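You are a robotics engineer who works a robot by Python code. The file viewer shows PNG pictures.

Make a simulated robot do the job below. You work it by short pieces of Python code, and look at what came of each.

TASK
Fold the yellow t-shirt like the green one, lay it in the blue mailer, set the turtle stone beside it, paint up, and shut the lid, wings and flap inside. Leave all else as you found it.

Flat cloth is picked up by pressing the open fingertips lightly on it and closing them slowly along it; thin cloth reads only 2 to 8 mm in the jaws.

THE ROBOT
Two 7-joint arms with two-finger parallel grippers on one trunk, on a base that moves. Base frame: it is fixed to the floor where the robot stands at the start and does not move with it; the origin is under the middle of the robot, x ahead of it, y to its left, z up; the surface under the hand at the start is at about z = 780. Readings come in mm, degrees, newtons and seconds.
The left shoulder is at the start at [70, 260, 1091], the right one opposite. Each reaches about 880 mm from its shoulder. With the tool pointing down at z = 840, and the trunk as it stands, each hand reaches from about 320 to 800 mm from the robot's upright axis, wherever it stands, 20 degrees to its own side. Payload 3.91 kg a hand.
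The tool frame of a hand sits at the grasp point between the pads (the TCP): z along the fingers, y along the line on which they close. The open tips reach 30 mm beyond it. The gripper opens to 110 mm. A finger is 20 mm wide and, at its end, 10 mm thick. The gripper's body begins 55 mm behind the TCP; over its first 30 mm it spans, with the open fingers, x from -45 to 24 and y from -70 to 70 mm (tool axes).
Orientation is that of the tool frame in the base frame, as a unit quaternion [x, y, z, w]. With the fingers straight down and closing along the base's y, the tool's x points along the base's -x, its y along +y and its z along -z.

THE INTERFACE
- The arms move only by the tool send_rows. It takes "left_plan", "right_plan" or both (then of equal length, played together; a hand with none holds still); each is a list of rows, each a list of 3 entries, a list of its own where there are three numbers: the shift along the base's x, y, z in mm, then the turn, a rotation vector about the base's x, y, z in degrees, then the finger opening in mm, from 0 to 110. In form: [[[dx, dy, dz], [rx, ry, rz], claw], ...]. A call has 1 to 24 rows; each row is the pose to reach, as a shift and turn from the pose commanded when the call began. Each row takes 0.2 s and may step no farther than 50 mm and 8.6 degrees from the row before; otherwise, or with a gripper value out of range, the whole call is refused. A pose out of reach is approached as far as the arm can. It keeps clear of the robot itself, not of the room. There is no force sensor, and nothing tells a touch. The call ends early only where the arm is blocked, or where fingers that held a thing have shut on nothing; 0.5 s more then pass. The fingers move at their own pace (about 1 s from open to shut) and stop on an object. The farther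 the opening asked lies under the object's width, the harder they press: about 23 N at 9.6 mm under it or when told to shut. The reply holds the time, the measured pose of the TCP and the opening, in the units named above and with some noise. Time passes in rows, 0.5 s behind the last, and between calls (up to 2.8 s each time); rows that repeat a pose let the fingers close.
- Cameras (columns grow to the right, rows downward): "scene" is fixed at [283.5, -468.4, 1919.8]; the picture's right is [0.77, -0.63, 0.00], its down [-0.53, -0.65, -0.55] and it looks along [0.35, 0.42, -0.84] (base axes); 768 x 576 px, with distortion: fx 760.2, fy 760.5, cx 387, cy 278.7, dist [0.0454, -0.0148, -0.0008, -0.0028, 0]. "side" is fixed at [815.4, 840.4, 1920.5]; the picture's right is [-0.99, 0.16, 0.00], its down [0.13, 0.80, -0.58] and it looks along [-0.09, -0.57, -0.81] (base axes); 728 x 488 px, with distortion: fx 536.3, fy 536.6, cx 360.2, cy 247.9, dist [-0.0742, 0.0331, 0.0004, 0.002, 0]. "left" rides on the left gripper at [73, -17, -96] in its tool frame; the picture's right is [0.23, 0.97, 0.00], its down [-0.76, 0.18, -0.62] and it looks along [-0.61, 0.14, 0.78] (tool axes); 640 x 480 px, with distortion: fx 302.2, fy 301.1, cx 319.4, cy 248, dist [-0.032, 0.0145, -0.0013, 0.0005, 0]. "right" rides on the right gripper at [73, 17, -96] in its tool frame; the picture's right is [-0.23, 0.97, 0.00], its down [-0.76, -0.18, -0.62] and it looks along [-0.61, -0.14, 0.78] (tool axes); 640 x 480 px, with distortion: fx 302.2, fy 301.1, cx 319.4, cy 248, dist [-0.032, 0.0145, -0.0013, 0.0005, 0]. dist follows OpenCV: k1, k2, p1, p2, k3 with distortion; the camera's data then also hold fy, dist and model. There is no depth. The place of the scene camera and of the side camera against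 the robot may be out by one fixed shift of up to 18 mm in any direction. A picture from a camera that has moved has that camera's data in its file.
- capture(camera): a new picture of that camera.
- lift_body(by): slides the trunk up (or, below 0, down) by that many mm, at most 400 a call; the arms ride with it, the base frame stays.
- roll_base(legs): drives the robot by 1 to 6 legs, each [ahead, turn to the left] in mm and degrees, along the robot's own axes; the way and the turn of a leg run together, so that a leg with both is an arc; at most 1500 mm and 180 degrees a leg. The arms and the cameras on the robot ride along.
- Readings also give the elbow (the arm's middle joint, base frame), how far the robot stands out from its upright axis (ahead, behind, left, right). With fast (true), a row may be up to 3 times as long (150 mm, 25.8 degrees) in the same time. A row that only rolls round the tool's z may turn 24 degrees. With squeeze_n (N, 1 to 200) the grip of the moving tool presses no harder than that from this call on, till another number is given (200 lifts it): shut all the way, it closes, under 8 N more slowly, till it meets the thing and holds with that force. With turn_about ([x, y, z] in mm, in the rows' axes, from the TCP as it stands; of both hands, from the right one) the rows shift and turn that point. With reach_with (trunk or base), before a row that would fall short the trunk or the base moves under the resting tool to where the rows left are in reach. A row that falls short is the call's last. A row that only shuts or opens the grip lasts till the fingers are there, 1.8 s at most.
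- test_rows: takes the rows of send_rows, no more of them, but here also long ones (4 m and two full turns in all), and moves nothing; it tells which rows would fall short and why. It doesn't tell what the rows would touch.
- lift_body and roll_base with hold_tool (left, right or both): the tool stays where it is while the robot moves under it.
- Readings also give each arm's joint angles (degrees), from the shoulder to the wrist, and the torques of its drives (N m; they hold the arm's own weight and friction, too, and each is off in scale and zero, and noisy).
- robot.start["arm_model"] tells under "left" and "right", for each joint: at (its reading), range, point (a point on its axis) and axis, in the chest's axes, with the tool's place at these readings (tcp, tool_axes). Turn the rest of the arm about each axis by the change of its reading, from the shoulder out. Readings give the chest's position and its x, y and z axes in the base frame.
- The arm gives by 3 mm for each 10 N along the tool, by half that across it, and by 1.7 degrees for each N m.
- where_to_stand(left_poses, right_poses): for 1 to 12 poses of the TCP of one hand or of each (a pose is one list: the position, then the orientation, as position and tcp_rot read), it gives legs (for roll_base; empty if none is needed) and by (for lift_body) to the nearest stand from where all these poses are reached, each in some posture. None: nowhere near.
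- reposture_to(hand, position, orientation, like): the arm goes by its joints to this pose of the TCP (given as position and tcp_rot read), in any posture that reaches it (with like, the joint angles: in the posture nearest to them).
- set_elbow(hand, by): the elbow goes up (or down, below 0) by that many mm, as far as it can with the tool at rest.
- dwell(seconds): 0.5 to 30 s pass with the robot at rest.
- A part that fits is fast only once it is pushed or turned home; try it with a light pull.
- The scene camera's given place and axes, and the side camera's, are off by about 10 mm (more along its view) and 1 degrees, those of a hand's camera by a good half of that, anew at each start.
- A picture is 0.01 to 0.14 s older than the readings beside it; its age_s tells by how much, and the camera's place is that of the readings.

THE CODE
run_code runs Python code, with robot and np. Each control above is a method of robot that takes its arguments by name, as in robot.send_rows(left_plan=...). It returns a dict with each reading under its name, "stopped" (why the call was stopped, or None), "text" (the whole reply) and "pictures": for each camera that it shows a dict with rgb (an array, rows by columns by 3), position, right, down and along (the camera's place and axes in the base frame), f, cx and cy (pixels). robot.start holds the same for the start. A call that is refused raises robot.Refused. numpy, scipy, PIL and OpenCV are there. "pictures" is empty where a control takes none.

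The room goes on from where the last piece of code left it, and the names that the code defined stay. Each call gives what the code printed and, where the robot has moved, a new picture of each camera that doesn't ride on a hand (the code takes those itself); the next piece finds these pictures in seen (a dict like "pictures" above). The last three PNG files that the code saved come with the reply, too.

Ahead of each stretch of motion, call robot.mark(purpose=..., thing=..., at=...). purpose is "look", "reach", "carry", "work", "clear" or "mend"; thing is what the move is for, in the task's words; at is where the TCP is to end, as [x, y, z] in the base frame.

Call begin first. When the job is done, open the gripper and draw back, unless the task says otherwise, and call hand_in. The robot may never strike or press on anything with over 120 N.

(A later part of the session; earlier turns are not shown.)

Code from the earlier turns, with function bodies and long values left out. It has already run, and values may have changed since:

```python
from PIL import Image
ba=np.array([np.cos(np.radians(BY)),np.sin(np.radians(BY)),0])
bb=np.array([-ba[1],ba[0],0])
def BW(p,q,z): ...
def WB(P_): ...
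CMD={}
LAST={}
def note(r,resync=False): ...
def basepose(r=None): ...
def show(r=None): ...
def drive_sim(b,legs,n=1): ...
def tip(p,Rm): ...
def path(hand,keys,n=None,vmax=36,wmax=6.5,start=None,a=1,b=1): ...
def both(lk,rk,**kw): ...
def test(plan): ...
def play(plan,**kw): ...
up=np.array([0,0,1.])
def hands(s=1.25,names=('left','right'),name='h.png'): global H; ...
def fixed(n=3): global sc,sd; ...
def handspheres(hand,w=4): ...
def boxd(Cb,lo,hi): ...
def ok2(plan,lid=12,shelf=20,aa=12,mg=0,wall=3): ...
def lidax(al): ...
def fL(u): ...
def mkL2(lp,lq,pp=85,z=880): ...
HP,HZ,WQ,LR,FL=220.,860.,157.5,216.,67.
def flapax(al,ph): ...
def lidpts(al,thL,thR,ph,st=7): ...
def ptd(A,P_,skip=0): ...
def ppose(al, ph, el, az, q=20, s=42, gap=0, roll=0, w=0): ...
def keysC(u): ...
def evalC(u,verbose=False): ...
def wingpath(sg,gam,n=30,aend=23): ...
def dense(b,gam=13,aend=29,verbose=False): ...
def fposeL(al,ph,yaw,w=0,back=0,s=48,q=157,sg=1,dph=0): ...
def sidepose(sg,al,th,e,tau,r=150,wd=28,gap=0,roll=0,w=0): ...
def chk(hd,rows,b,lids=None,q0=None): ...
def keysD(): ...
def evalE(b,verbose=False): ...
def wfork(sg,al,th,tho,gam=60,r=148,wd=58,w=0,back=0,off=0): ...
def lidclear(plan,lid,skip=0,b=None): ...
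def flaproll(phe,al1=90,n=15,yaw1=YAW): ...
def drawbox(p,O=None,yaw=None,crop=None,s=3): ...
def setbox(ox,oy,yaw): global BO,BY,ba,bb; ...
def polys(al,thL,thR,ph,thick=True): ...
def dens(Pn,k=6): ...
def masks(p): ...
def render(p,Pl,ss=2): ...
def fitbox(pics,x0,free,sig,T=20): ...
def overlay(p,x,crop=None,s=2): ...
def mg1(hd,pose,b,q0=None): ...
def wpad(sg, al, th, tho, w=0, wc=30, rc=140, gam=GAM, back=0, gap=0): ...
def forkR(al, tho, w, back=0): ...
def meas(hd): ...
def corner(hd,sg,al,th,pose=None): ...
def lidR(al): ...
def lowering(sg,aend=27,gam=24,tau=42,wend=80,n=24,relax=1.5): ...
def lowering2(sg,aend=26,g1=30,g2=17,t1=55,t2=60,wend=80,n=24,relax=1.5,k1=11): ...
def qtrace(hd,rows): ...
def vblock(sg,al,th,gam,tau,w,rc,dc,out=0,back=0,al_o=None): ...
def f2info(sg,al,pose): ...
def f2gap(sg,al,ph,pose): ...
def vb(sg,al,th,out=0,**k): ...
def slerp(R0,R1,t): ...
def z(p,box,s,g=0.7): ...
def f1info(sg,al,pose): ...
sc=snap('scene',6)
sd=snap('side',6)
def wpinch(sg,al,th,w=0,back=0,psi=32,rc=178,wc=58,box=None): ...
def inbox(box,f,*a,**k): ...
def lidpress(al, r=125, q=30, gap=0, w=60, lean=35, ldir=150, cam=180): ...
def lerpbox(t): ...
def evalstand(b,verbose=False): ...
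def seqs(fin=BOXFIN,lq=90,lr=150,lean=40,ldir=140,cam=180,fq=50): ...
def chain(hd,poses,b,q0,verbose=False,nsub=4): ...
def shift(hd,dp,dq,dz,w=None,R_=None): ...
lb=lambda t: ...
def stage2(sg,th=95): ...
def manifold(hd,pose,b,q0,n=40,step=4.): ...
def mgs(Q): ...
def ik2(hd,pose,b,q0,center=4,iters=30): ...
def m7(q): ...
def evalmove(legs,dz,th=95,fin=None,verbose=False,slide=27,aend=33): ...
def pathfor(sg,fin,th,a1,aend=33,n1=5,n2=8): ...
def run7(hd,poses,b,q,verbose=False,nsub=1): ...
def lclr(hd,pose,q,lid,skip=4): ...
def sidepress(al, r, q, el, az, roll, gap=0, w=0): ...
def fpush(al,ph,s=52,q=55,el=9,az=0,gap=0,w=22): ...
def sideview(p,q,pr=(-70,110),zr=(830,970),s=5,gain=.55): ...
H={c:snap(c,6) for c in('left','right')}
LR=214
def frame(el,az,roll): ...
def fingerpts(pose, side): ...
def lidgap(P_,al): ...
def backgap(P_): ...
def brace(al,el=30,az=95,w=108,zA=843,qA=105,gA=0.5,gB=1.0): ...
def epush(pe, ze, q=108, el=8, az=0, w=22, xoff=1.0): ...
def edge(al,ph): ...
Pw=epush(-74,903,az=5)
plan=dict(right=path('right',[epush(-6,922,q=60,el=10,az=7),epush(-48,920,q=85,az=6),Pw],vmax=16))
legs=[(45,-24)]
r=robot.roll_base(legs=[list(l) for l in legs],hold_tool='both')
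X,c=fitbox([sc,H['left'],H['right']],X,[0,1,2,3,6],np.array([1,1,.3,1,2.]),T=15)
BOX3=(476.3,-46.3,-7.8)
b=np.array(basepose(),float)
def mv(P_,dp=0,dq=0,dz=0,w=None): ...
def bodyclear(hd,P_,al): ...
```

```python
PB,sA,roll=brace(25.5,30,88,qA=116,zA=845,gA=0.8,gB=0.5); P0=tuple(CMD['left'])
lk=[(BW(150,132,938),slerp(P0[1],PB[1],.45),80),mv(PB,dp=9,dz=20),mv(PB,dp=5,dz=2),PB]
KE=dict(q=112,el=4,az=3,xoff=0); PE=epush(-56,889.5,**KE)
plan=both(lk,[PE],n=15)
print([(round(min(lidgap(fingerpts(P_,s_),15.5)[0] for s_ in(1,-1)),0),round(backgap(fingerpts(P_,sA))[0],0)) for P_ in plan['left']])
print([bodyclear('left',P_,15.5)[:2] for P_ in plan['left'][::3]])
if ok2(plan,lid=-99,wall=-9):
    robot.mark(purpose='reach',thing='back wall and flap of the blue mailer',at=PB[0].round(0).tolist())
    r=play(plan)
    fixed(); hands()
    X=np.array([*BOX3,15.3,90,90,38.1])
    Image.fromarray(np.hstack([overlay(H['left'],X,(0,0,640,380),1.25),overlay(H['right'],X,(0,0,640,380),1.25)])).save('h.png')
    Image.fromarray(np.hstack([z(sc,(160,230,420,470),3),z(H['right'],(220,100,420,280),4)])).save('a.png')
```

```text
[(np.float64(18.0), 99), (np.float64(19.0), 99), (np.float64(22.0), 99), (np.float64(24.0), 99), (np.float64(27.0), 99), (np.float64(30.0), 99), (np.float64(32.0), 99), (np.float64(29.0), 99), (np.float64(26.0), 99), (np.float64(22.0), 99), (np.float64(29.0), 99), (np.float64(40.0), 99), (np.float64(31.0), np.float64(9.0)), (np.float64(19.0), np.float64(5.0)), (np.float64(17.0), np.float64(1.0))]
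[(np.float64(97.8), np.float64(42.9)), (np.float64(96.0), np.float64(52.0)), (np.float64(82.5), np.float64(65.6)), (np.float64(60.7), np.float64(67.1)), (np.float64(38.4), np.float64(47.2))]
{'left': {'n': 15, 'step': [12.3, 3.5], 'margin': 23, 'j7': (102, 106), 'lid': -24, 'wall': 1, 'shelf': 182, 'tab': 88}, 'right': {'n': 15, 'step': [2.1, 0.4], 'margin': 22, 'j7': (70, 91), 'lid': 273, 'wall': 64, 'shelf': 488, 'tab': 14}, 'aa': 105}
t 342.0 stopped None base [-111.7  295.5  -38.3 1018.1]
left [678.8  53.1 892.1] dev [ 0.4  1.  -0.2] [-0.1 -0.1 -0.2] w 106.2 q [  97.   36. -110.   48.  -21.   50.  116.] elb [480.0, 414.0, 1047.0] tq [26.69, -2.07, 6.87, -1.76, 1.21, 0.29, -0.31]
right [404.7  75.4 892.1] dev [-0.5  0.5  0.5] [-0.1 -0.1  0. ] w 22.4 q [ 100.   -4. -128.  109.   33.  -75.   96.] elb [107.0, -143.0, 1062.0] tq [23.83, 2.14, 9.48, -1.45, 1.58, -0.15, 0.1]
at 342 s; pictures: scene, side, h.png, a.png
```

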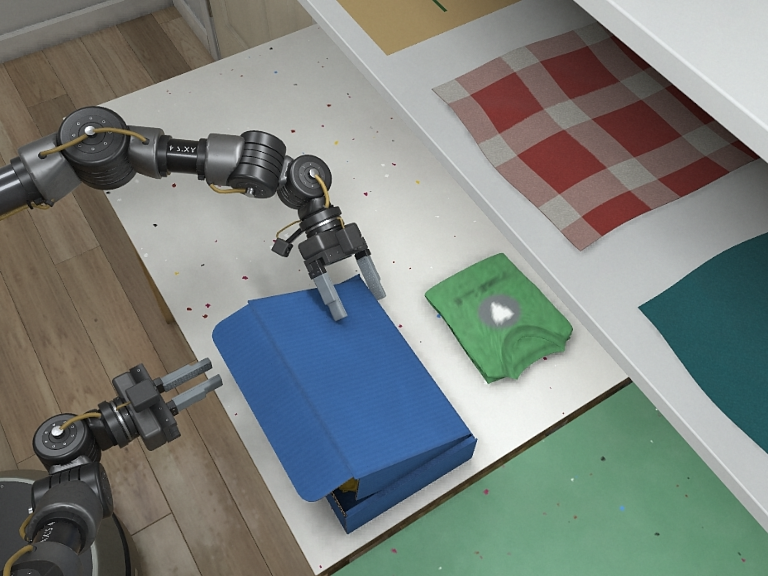

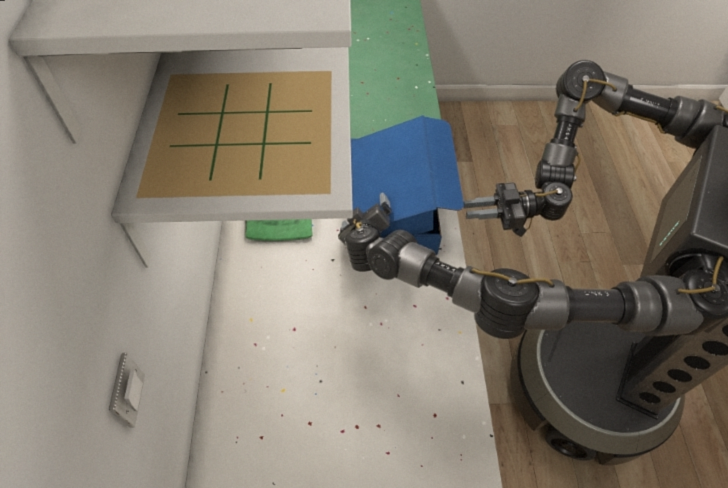

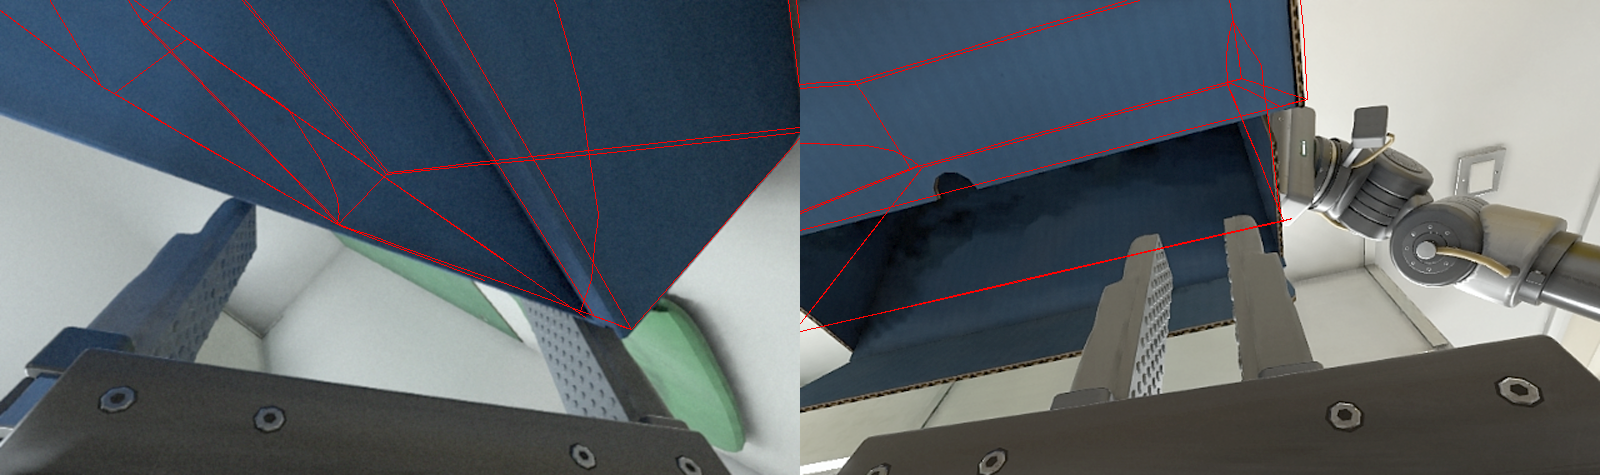

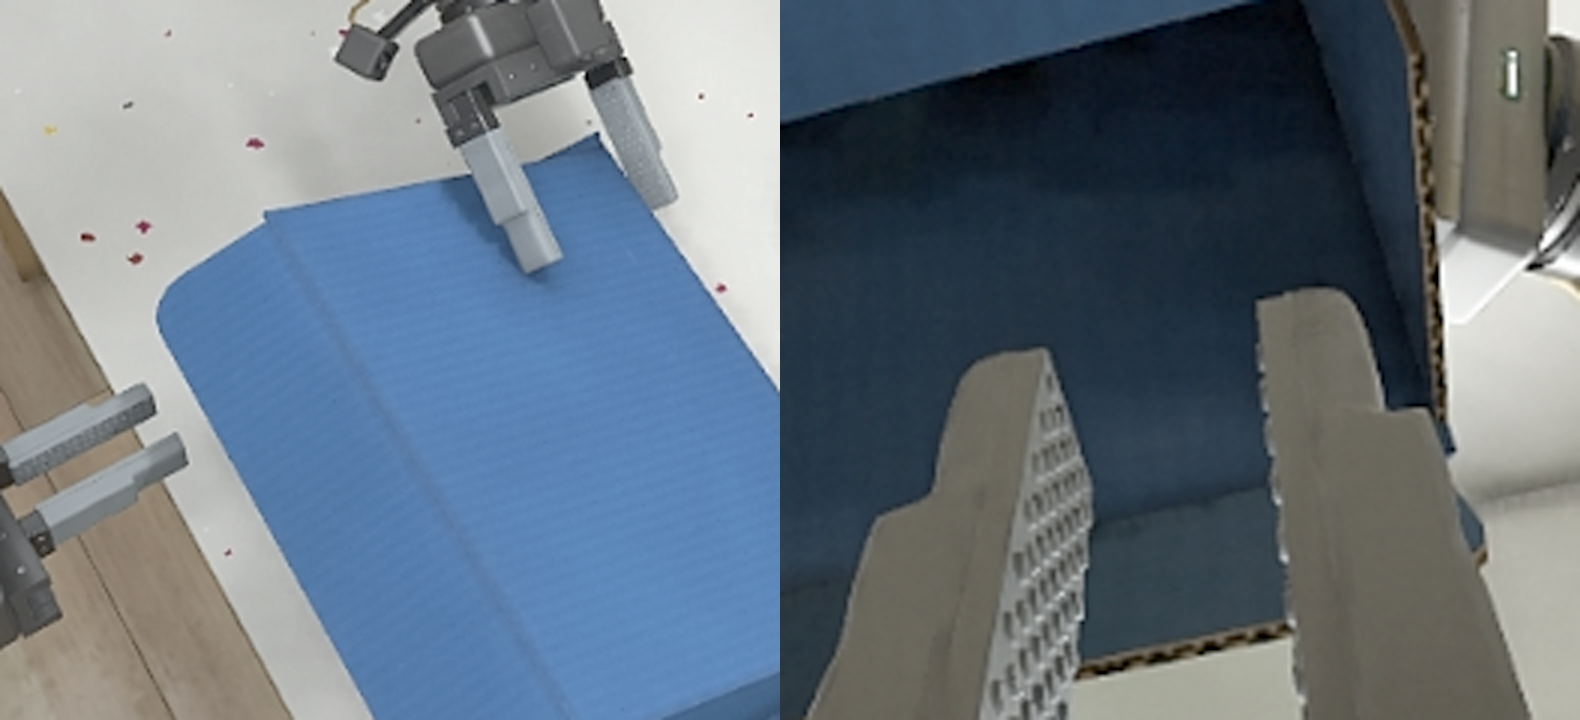

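```python
X,c=fitbox([sc,H['left'],H['right']],[*BOX3,25,90,90,38],[0,1,2,3,6],np.array([1,1,.3,1,2.]),T=15); print(X.round(1),c,edge(X[3],X[6]))
X2,c=fitbox([sc],X,[0,1,2],np.array([1,1,.3]),T=6); print(X2.round(1),c); setbox(*X[:3])
Image.fromarray(np.hstack([overlay(H['left'],X,(0,0,640,380),1.25),overlay(H['right'],X,(0,0,640,380),1.25)])).save('h.png')
Image.fromarray(np.hstack([overlay(sc,X,(190,260,500,560),2.4),overlay(sd,X,(320,90,500,270),4)])).save('a.png')
m=meas('left'); print(lidgap(fingerpts(m,-sA),X[3]),backgap(fingerpts(m,sA)))
```

```text
[475.8 -45.3  -7.8  25.5  90.   90.   37.1] -3584.2888 [-39.8 938.4]
[472.8 -45.7  -7.4  25.5  90.   90.   37.1] -988.698
(np.float64(0.582493541487664), np.float64(90.84638321708623)) (np.float64(0.9629957068605677), array([222., 121., 843.]))
at 342 s; pictures: h.png, a.png
```

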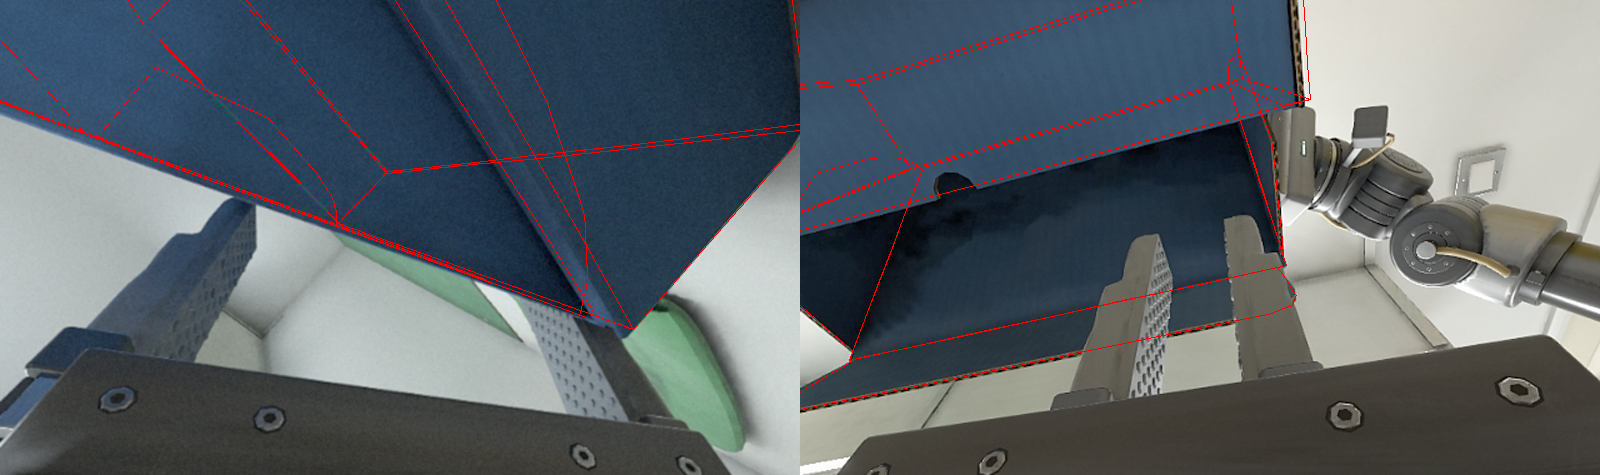

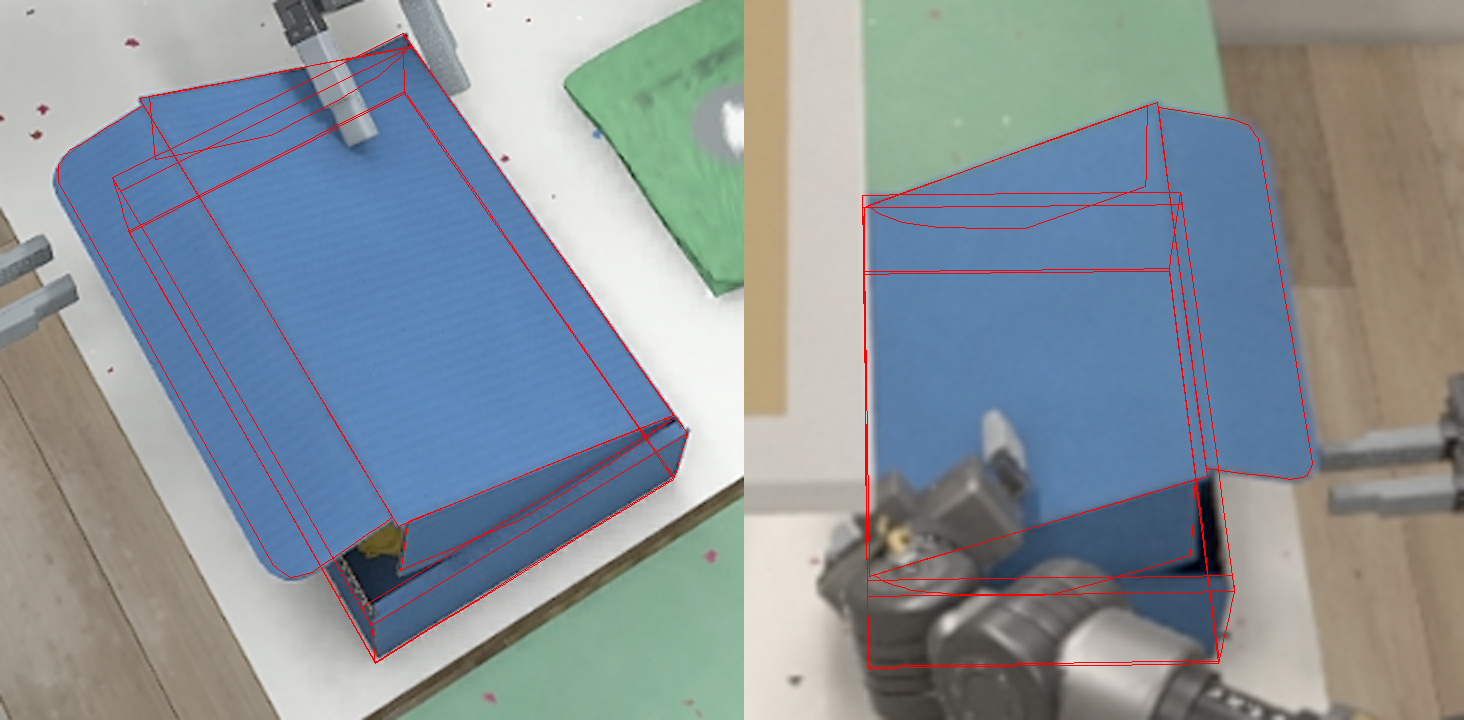

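```python
BOX3=(476.0,-45.8,-7.8); setbox(*BOX3); FL=70; AT=25.5; b=np.array(basepose(),float)
def epose(al,ph,gap=0,el=None,q=112,az=1,up_=0):
    r_,d_=lidax(al); f_,n_=flapax(al,ph); el=np.interp(ph,[38,106],[28,11]) if el is None else el
    R_=frame(el,180+az,0); C_=BW(HP,q,HZ)+LR*r_+FL*f_+1.3*n_-up_*R_[:,0]
    over=max(0,-((-8*R_[:,0]-up_*R_[:,0])@n_))/max(0.3,-(R_[:,2]@n_))      # the tips' upper corner meets the flap's face first
    return (tip(C_,R_)-(gap+over)*R_[:,2],R_,22.)
print(edge(AT,37.8),[WB(epose(AT,p_)[0]+30*epose(AT,p_)[1][:,2]).round(1).tolist() for p_ in(37.8,60,80,106)])
Pe=epose(AT,37.8,gap=5)
plan=dict(right=path('right',[mv(epose(AT,37.8,gap=15,el=19),dz=-18),epose(AT,37.8,gap=13),Pe],vmax=14,wmax=5))
print(lidclear(plan,(AT,90,90,37.8))); print(run7('right',plan['right']+[epose(AT,p_) for p_ in range(40,107,8)],b,LAST['right_joint angles'])[0])
if ok2(plan,lid=-99,wall=1):
    robot.mark(purpose='reach',thing='flap of the blue mailer',at=Pe[0].round(0).tolist())
    r=play(plan)
    fixed(); hands()
    X=np.array([*BOX3,AT,90,90,37.8])
    Image.fromarray(np.hstack([overlay(H['right'],X,(220,100,420,280),4),z(sc,(160,300,260,390),8)])).save('a.png')
```

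```text
[-41.5 937.2] [[-41.8, 112.0, 938.5], [-31.6, 112.0, 913.6], [-14.9, 112.0, 895.9], [13.8, 112.0, 883.3]]
{'right': {'panel': (69, 7), 'flap': (3, 7), 'wl': (80, 7), 'wr': (249, 7)}}
[23, 27, 25, 19, 9, 2, 1, 2, 3, 6, 9, 12, 15, 17, 19, 20, 20]
{'right': {'n': 8, 'step': [12.6, 4.2], 'margin': 1, 'j7': (32, 91), 'lid': 262, 'wall': 66, 'shelf': 426, 'tab': -60}, 'aa': 169}
t 345.5 stopped None base [-111.7  295.3  -38.3 1018.6]
left [678.8  52.8 892.1] dev [ 0.4  0.7 -0.2] [-0.2  0.  -0.1] w 106.2 q [  97.   36. -110.   48.  -21.   50.  116.] elb [480.0, 413.0, 1048.0] tq [26.09, -1.31, 7.06, -1.62, 1.25, 0.24, -0.32]
right [419.6  74.8 955. ] dev [0.5 0.3 0.1] [0.  0.  0.3] w 22.4 q [ 49. -19. -48. 104.  16. -92.  12.] elb [90.0, -14.0, 805.0] tq [21.36, -7.35, 3.6, 5.99, 0.33, 0.88, 0.11]
at 346 s; pictures: scene, side, h.png, a.png
```

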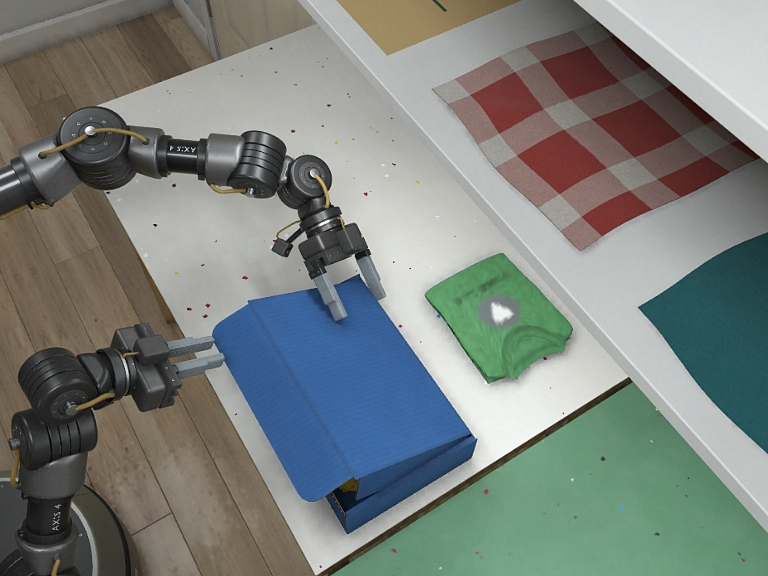

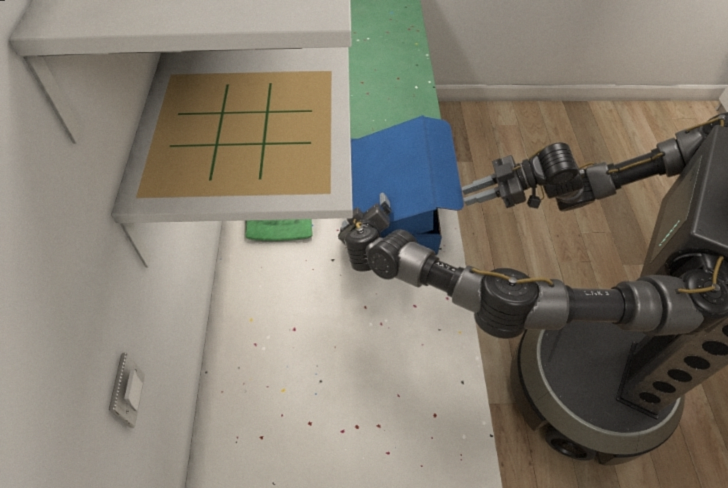

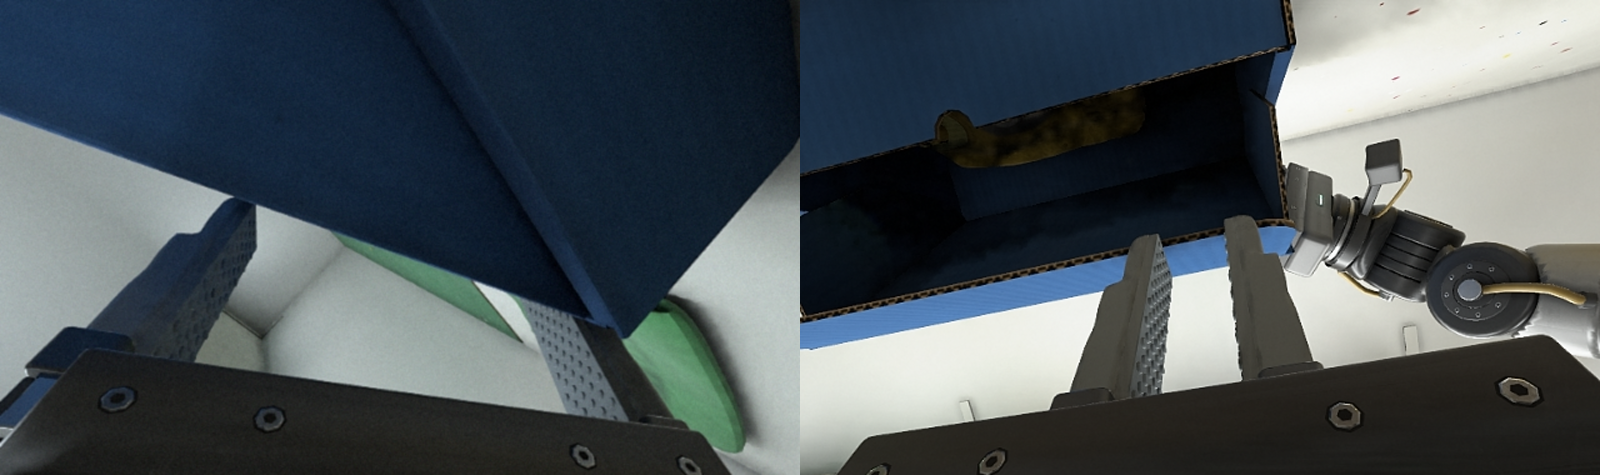

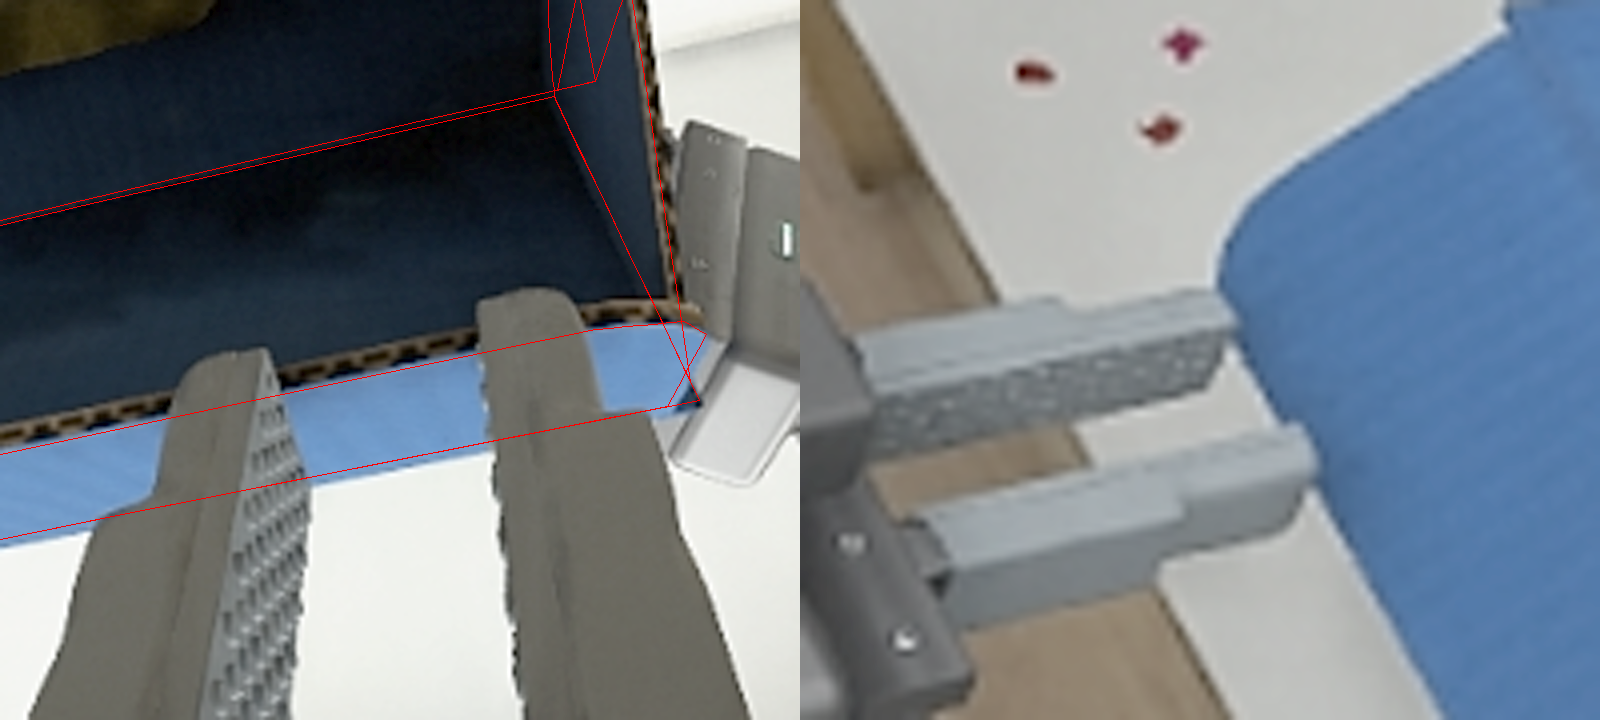

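```python
ALP=lambda ph: np.interp(ph,[38,106],[25.2,24.5])
ks=[mv(epose(25.3,38.5),dz=-1)]+[mv(epose(ALP(p_),p_),dz=-1) for p_ in(46,54,62,70,80)]
plan=dict(right=path('right',ks,vmax=6.5,wmax=2))
full=dict(right=plan['right']+[mv(epose(ALP(p_),p_),dz=-1) for p_ in(88,97,106)])
print(len(plan['right']),test(full),run7('right',full['right'],b,LAST['right_joint angles'])[0])
if 'every row' in test(full):
    robot.mark(purpose='work',thing='flap of the blue mailer',at=ks[-1][0].round(0).tolist())
    r=play(plan)
    fixed(); hands()
    X=np.array([*BOX3,24.8,90,90,80])
    Image.fromarray(np.hstack([overlay(H['left'],X,(0,0,640,380),1.25),overlay(H['right'],X,(0,0,640,380),1.25)])).save('h.png')
    Image.fromarray(np.hstack([overlay(sc,X,(190,260,500,560),2.4),overlay(sd,X,(320,90,500,270),4)])).save('a.png')
```

```text
14 every row is in reach [4, 4, 5, 6, 6, 7, 8, 9, 10, 12, 13, 14, 15, 16, 17, 18, 18]
t 348.7 stopped None base [-111.9  295.4  -38.3 1018.2]
left [679.   52.4 892.4] dev [0.6 0.3 0.1] [-0.1 -0.3 -0. ] w 106.6 q [  97.   36. -110.   48.  -21.   50.  116.] elb [480.0, 413.0, 1048.0] tq [26.08, -2.52, 7.42, -0.33, 1.21, 0.89, -0.13]
right [446.4  70.9 900.9] dev [-1.2  0.3 -0. ] [0.  0.1 0.2] w 22.4 q [ 45. -12. -57. 100.  22. -71.  15.] elb [59.0, -38.0, 774.0] tq [20.58, -7.22, 5.25, 5.18, 0.6, 0.91, 0.14]
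at 349 s; pictures: scene, side, h.png, a.png
```

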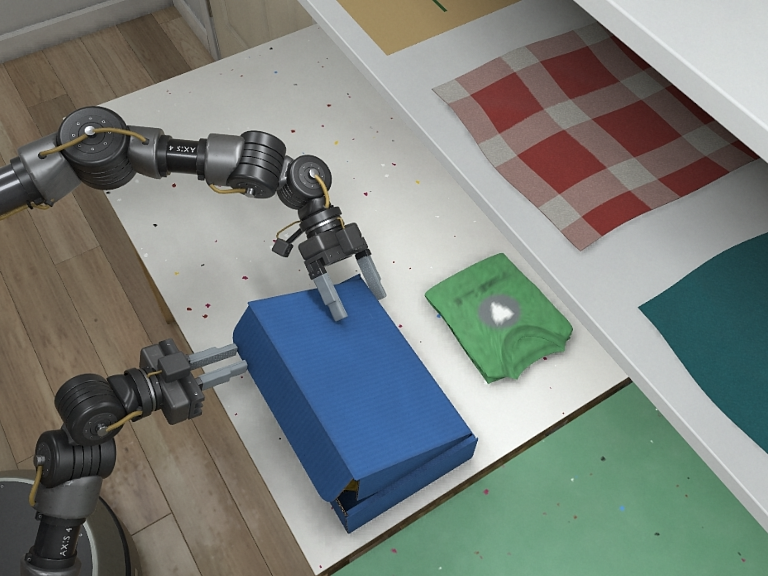

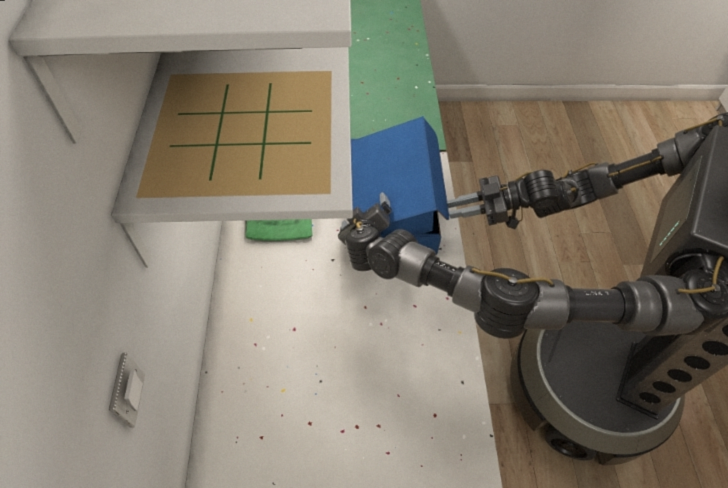

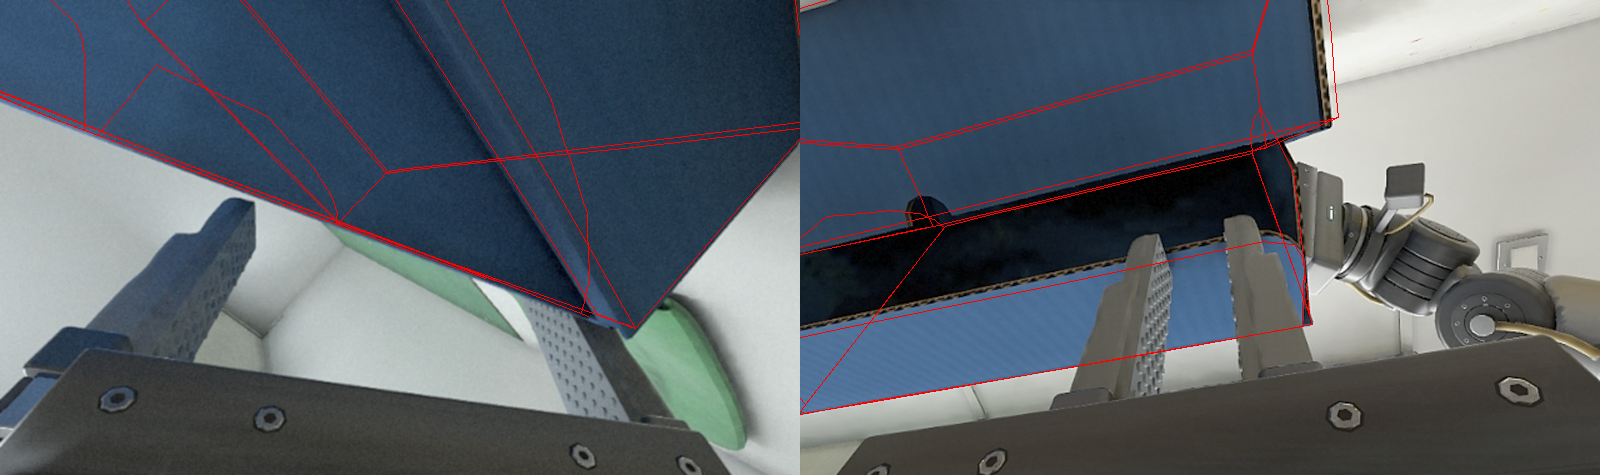

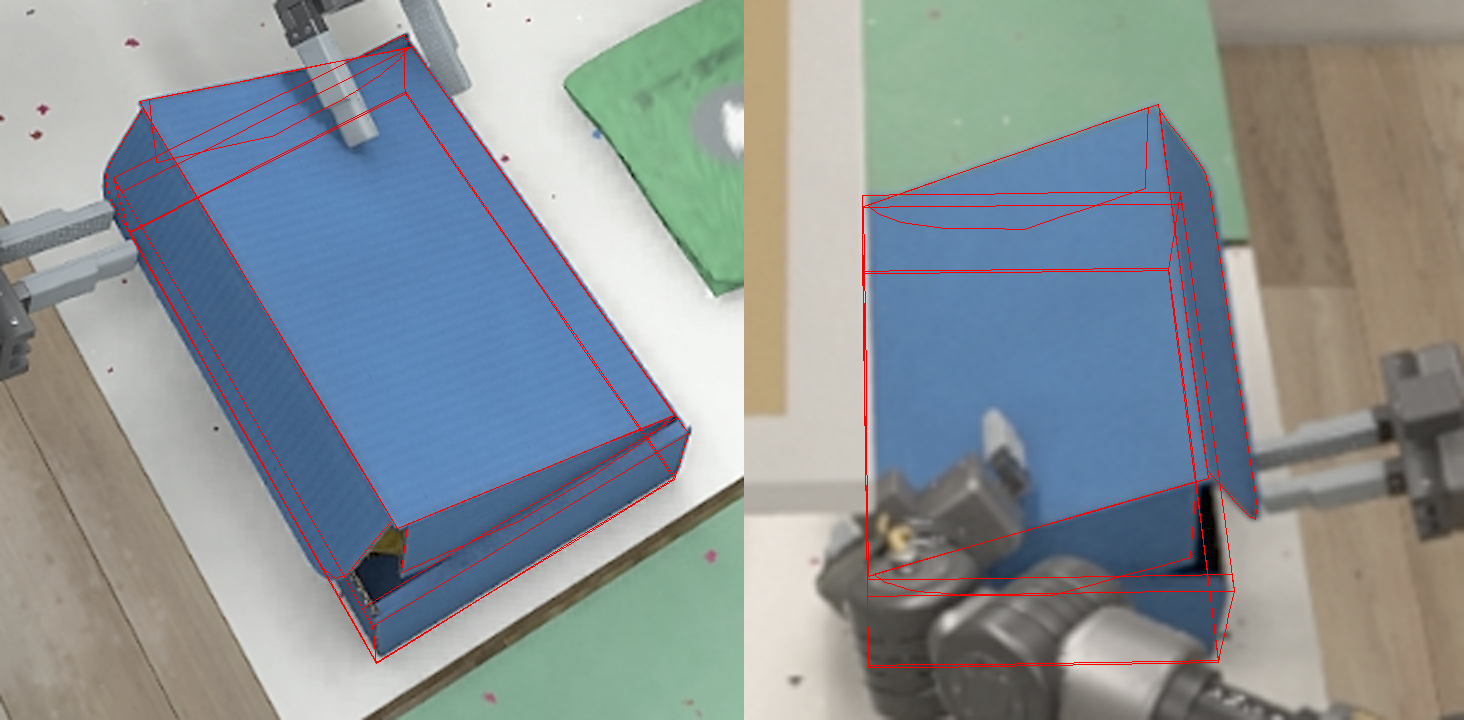

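```python
ks=[mv(epose(a_,p_),dz=-1.5,dp=1) for a_,p_ in((24.6,88),(24.3,97),(24,107))]
plan=dict(right=path('right',ks,vmax=6.5,wmax=2))
print(WB(ks[-1][0]+30*ks[-1][1][:,2]))
if 'every row' in test(plan):
    robot.mark(purpose='work',thing='flap of the blue mailer',at=ks[-1][0].round(0).tolist())
    r=play(plan)
    fixed(); hands()
    X,c=fitbox([sc,H['left'],H['right']],[*BOX3,24,90,90,105],[0,1,2,3],np.array([1,1,.3,1]),T=10); print(X.round(1),c,edge(X[3],X[6]))
    Image.fromarray(np.hstack([overlay(H['left'],X,(0,0,640,380),1.25),overlay(H['right'],X,(0,0,640,380),1.25)])).save('h.png')
    Image.fromarray(np.hstack([z(sc,(210,260,490,550),2.5)[:720],z(sd,(380,100,500,280),4)])).save('a.png')
    setbox(*BOX3)
```

```text
[ 15.1 112.  876.3]
t 350.7 stopped None base [-112.   295.4  -38.3 1018.2]
left [679.1  52.4 892.4] dev [0.7 0.3 0.1] [-0.2 -0.5 -0.1] w 106.7 q [  97.   36. -110.   48.  -21.   50.  116.] elb [480.0, 413.0, 1048.0] tq [25.84, -2.91, 7.57, -0.38, 1.2, 1.07, -0.09]
right [475.7  67.  882.7] dev [-1.2  0.4  0.6] [ 0.2 -0.1 -0.1] w 22.6 q [ 44. -12. -60.  92.  24. -56.  17.] elb [55.0, -37.0, 769.0] tq [20.56, -7.44, 5.52, 5.57, 0.34, 0.69, 0.14]
[478.6 -47.2  -7.6  23.9  90.   90.  105. ] -4332.905 [ 13.5 877.6]
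at 351 s; pictures: scene, side, h.png, a.png
```

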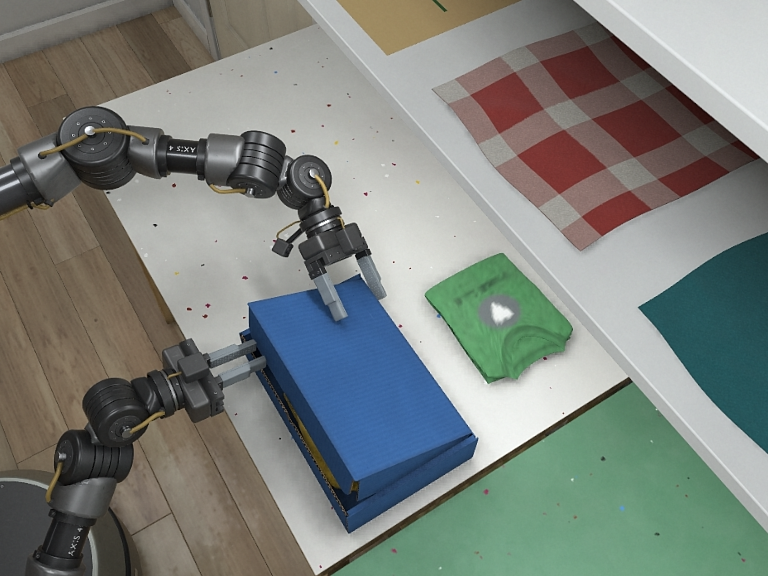

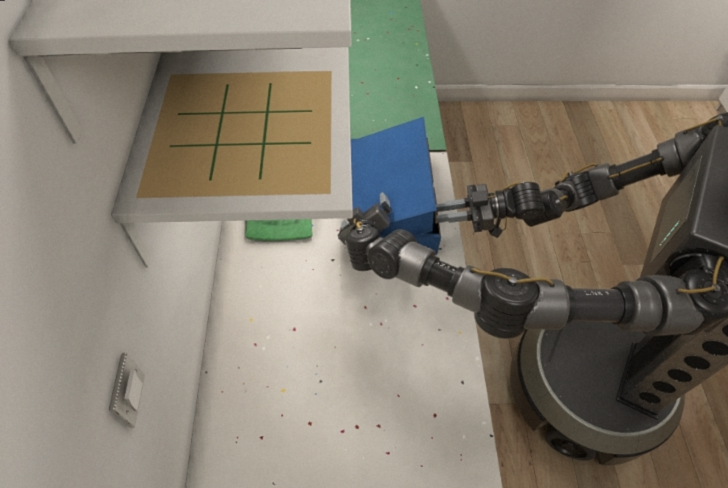

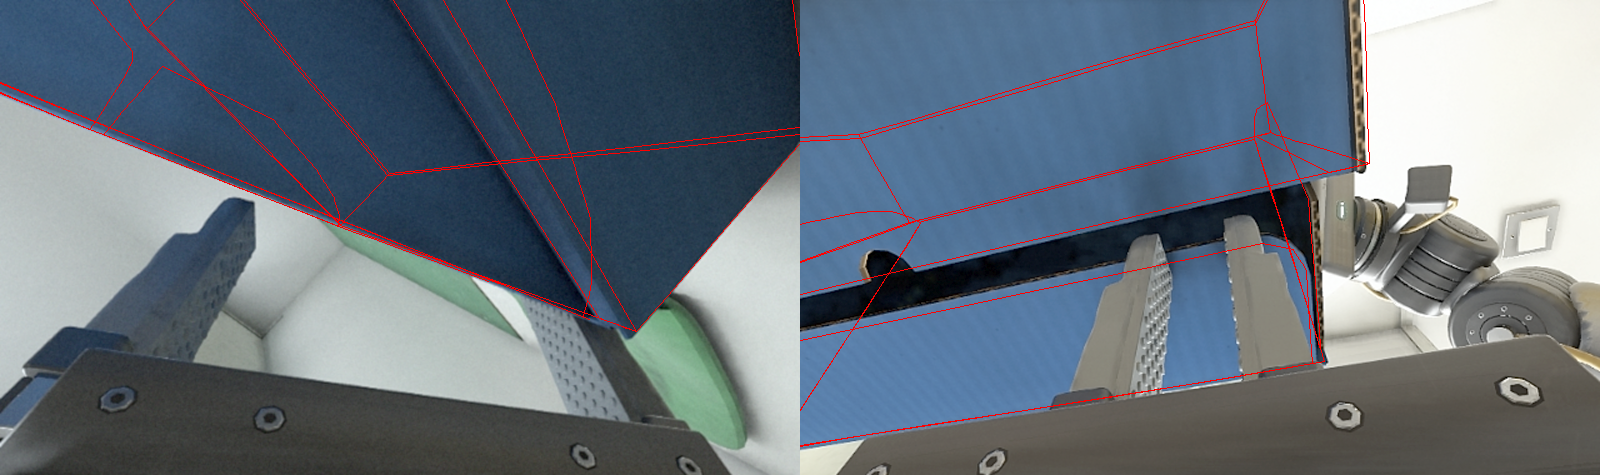

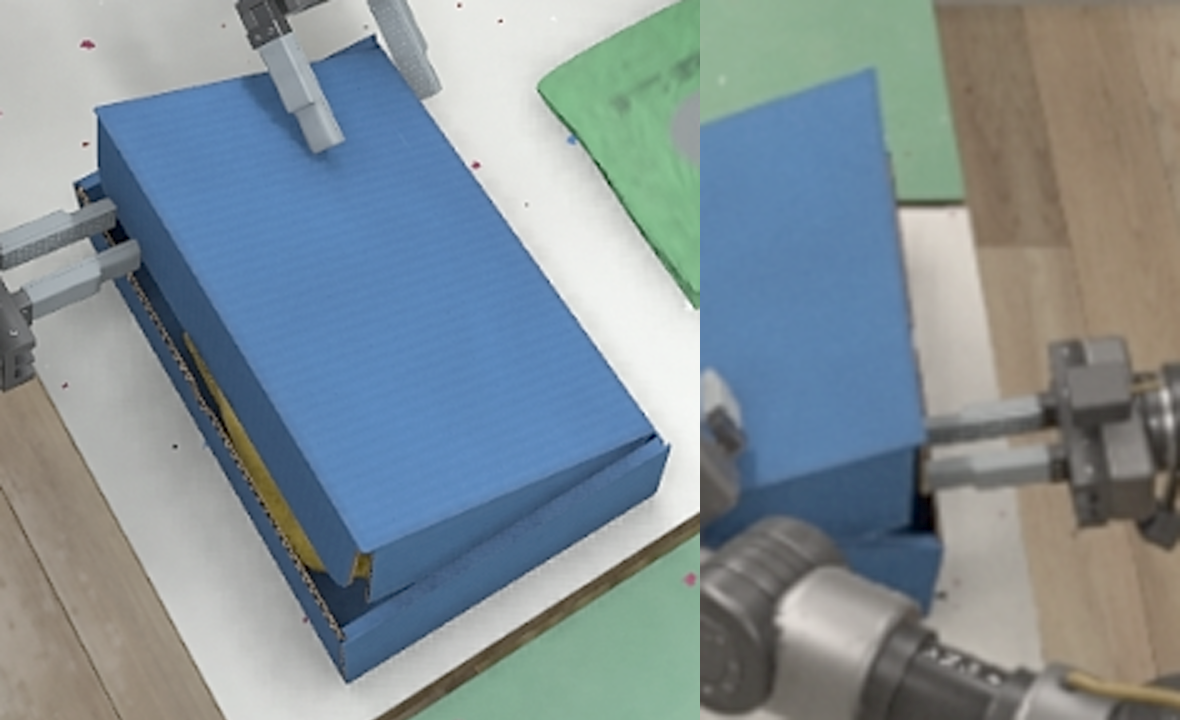

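```python
PL0=tuple(CMD['left']); PR0=tuple(CMD['right'])
plan=both([mv(PL0,dz=-19.5,dp=-0.5)],[mv(PR0,dz=-2,dp=0.5)],n=7)
if 'every row' in test(plan):
    robot.mark(purpose='work',thing='lid and flap of the blue mailer',at=plan['left'][-1][0].round(0).tolist())
    r=play(plan)
    fixed(); hands()
    X,c=fitbox([sc,H['left'],H['right']],[*X[:3],15.5,90,90,106],[0,1,2,3],np.array([1,1,.3,1]),T=10); print(X.round(1),c,edge(X[3],X[6]))
    Image.fromarray(np.hstack([overlay(H['left'],X,(0,0,640,380),1.25),overlay(H['right'],X,(0,0,640,380),1.25)])).save('h.png')
    Image.fromarray(np.hstack([z(sc,(210,260,490,550),2.5)[:720],z(sd,(380,100,500,280),4)])).save('a.png')
```

```text
t 352.5 stopped None base [-112.9  295.8  -38.2 1018.2]
left [679.9  53.2 881.6] dev [2.  1.  8.8] [-1.3  0.4  0.3] w 107.2 q [  95.   36. -109.   47.  -20.   50.  116.] elb [481.0, 414.0, 1036.0] tq [14.84, -3.93, 1.36, 2.03, -1.0, 0.74, -0.79]
right [475.1  66.9 878.5] dev [-2.3  0.4 -1.6] [0.  0.1 0.1] w 22.4 q [ 44. -12. -59.  92.  23. -56.  17.] elb [53.0, -37.0, 767.0] tq [24.71, -8.82, 6.71, 8.12, 0.84, 1.7, 0.07]
[478.1 -48.6  -6.8  20.4  90.   90.  106. ] -2855.9468 [ 14.1 864.8]
at 352 s; pictures: scene, side, h.png, a.png
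```

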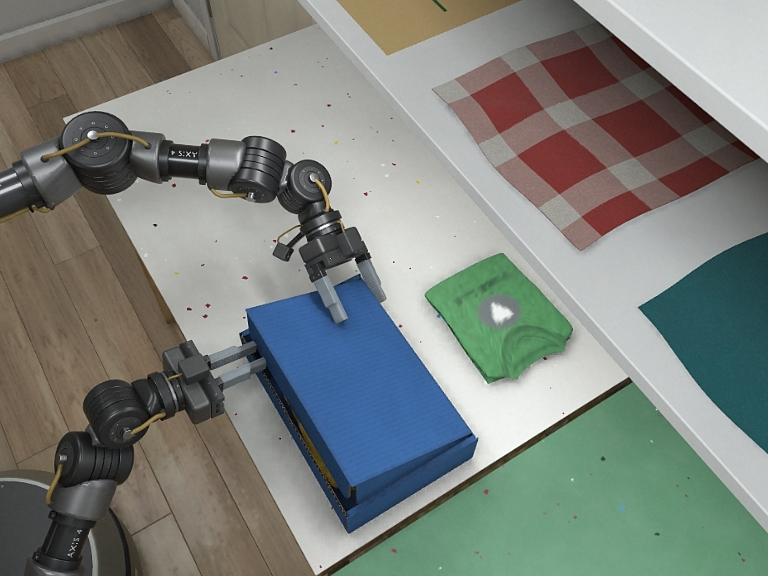

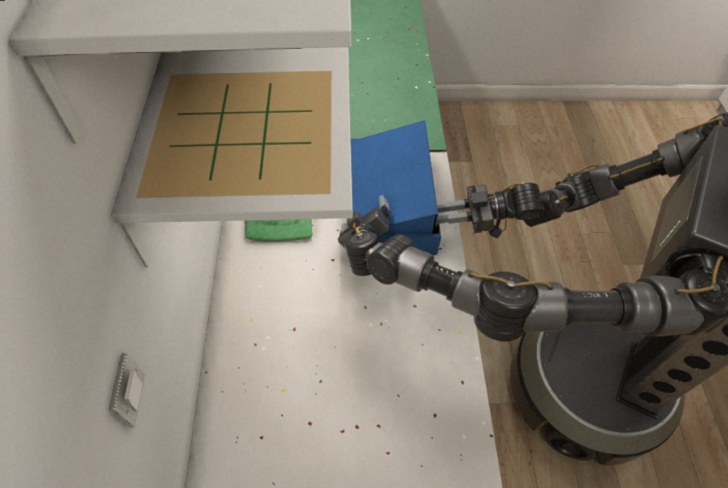

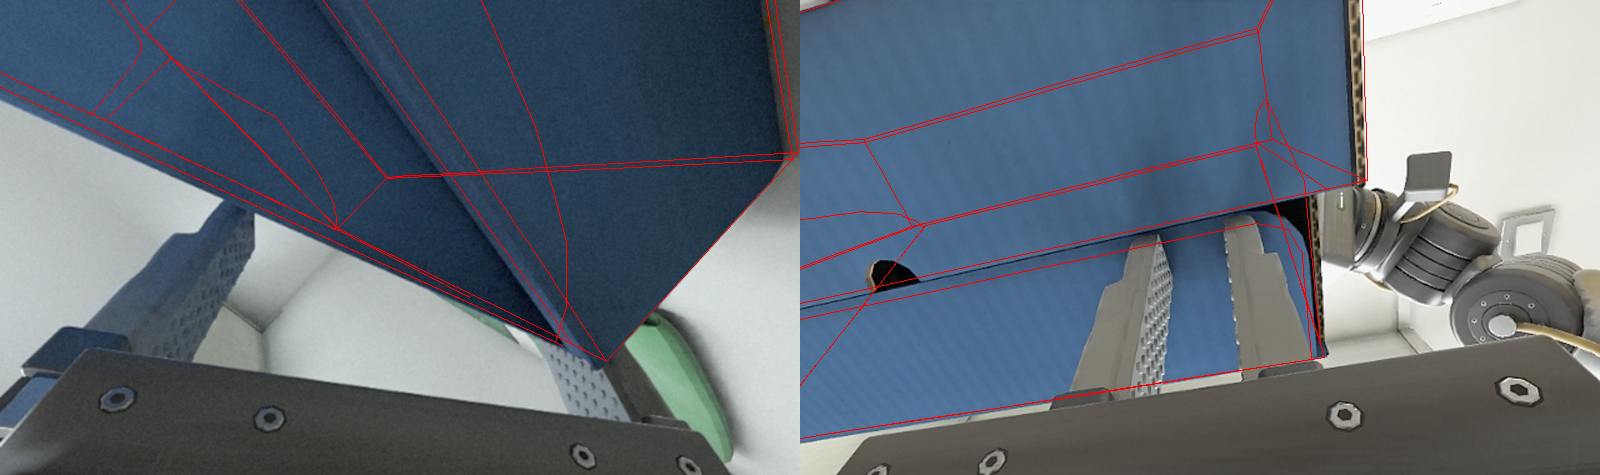

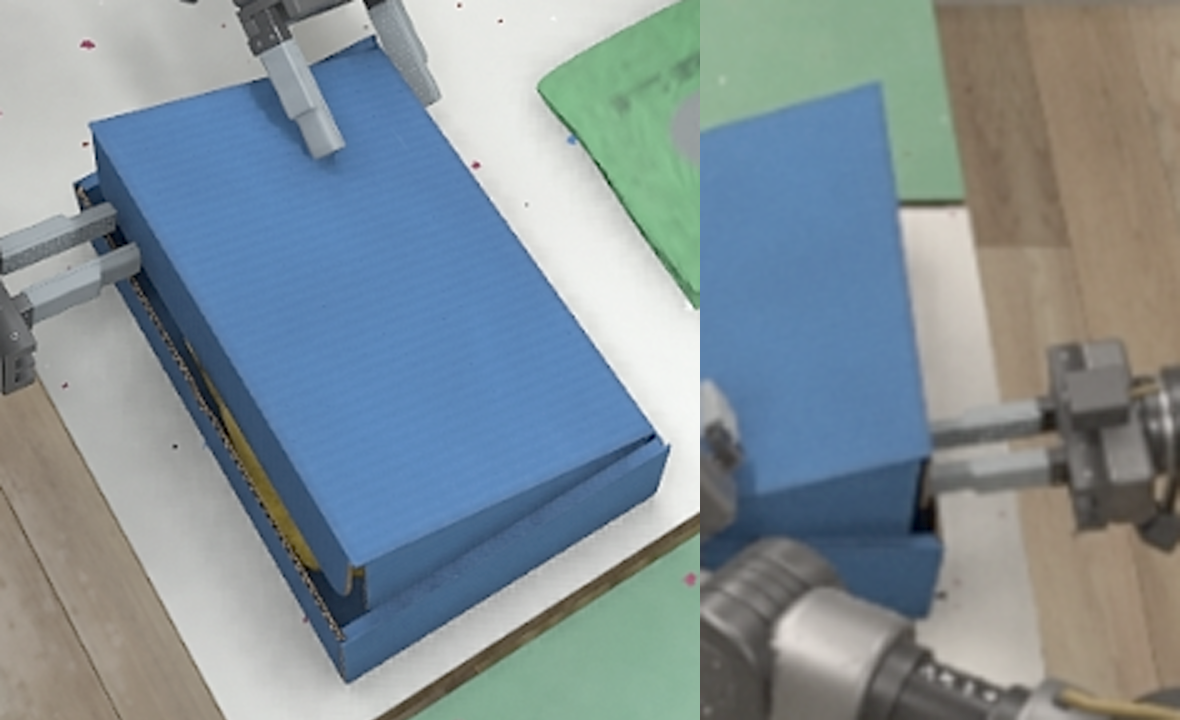

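```python
PL1=tuple(CMD['left']); PR1=tuple(CMD['right'])
plan=dict(left=path('left',[mv(PL1,dz=-9,dp=-0.5)],n=5))
robot.mark(purpose='work',thing='lid and flap of the blue mailer',at=plan['left'][-1][0].round(0).tolist())
r=play(plan)
fixed(); hands()
X,c=fitbox([sc,H['left'],H['right']],[*X[:3],16,90,90,108],[0,1,2,3],np.array([1,1,.3,1]),T=10); print(X.round(1),c,edge(X[3],X[6]))
Image.fromarray(np.hstack([overlay(H['left'],X,(0,0,640,380),1.25),z(H['right'],(0,0,640,380),1.25)])).save('h.png')
Image.fromarray(np.hstack([z(sc,(210,260,490,550),2.5)[:720],z(sd,(380,100,500,280),4)])).save('a.png')
```

```text
t 353.7 stopped None base [-113.6  296.1  -38.2 1018.2]
left [679.   53.3 876. ] dev [ 1.6  1.1 12.2] [-1.6  0.4  0.1] w 108.0 q [  94.   36. -108.   47.  -19.   50.  116.] elb [481.1, 414.0, 1031.0] tq [12.06, -3.26, -0.38, 2.82, -1.54, 0.37, -0.77]
right [474.2  67.2 878.7] dev [-3.2  0.7 -1.4] [0.1 0.1 0. ] w 22.4 q [ 44. -12. -59.  92.  23. -56.  17.] elb [53.0, -37.0, 766.0] tq [25.16, -8.67, 7.06, 8.59, 1.0, 1.82, 0.01]
[477.4 -49.3  -6.3  17.2  90.   90.  108. ] -3321.391 [ 16.5 853.3]
at 354 s; pictures: scene, side, h.png, a.png
```

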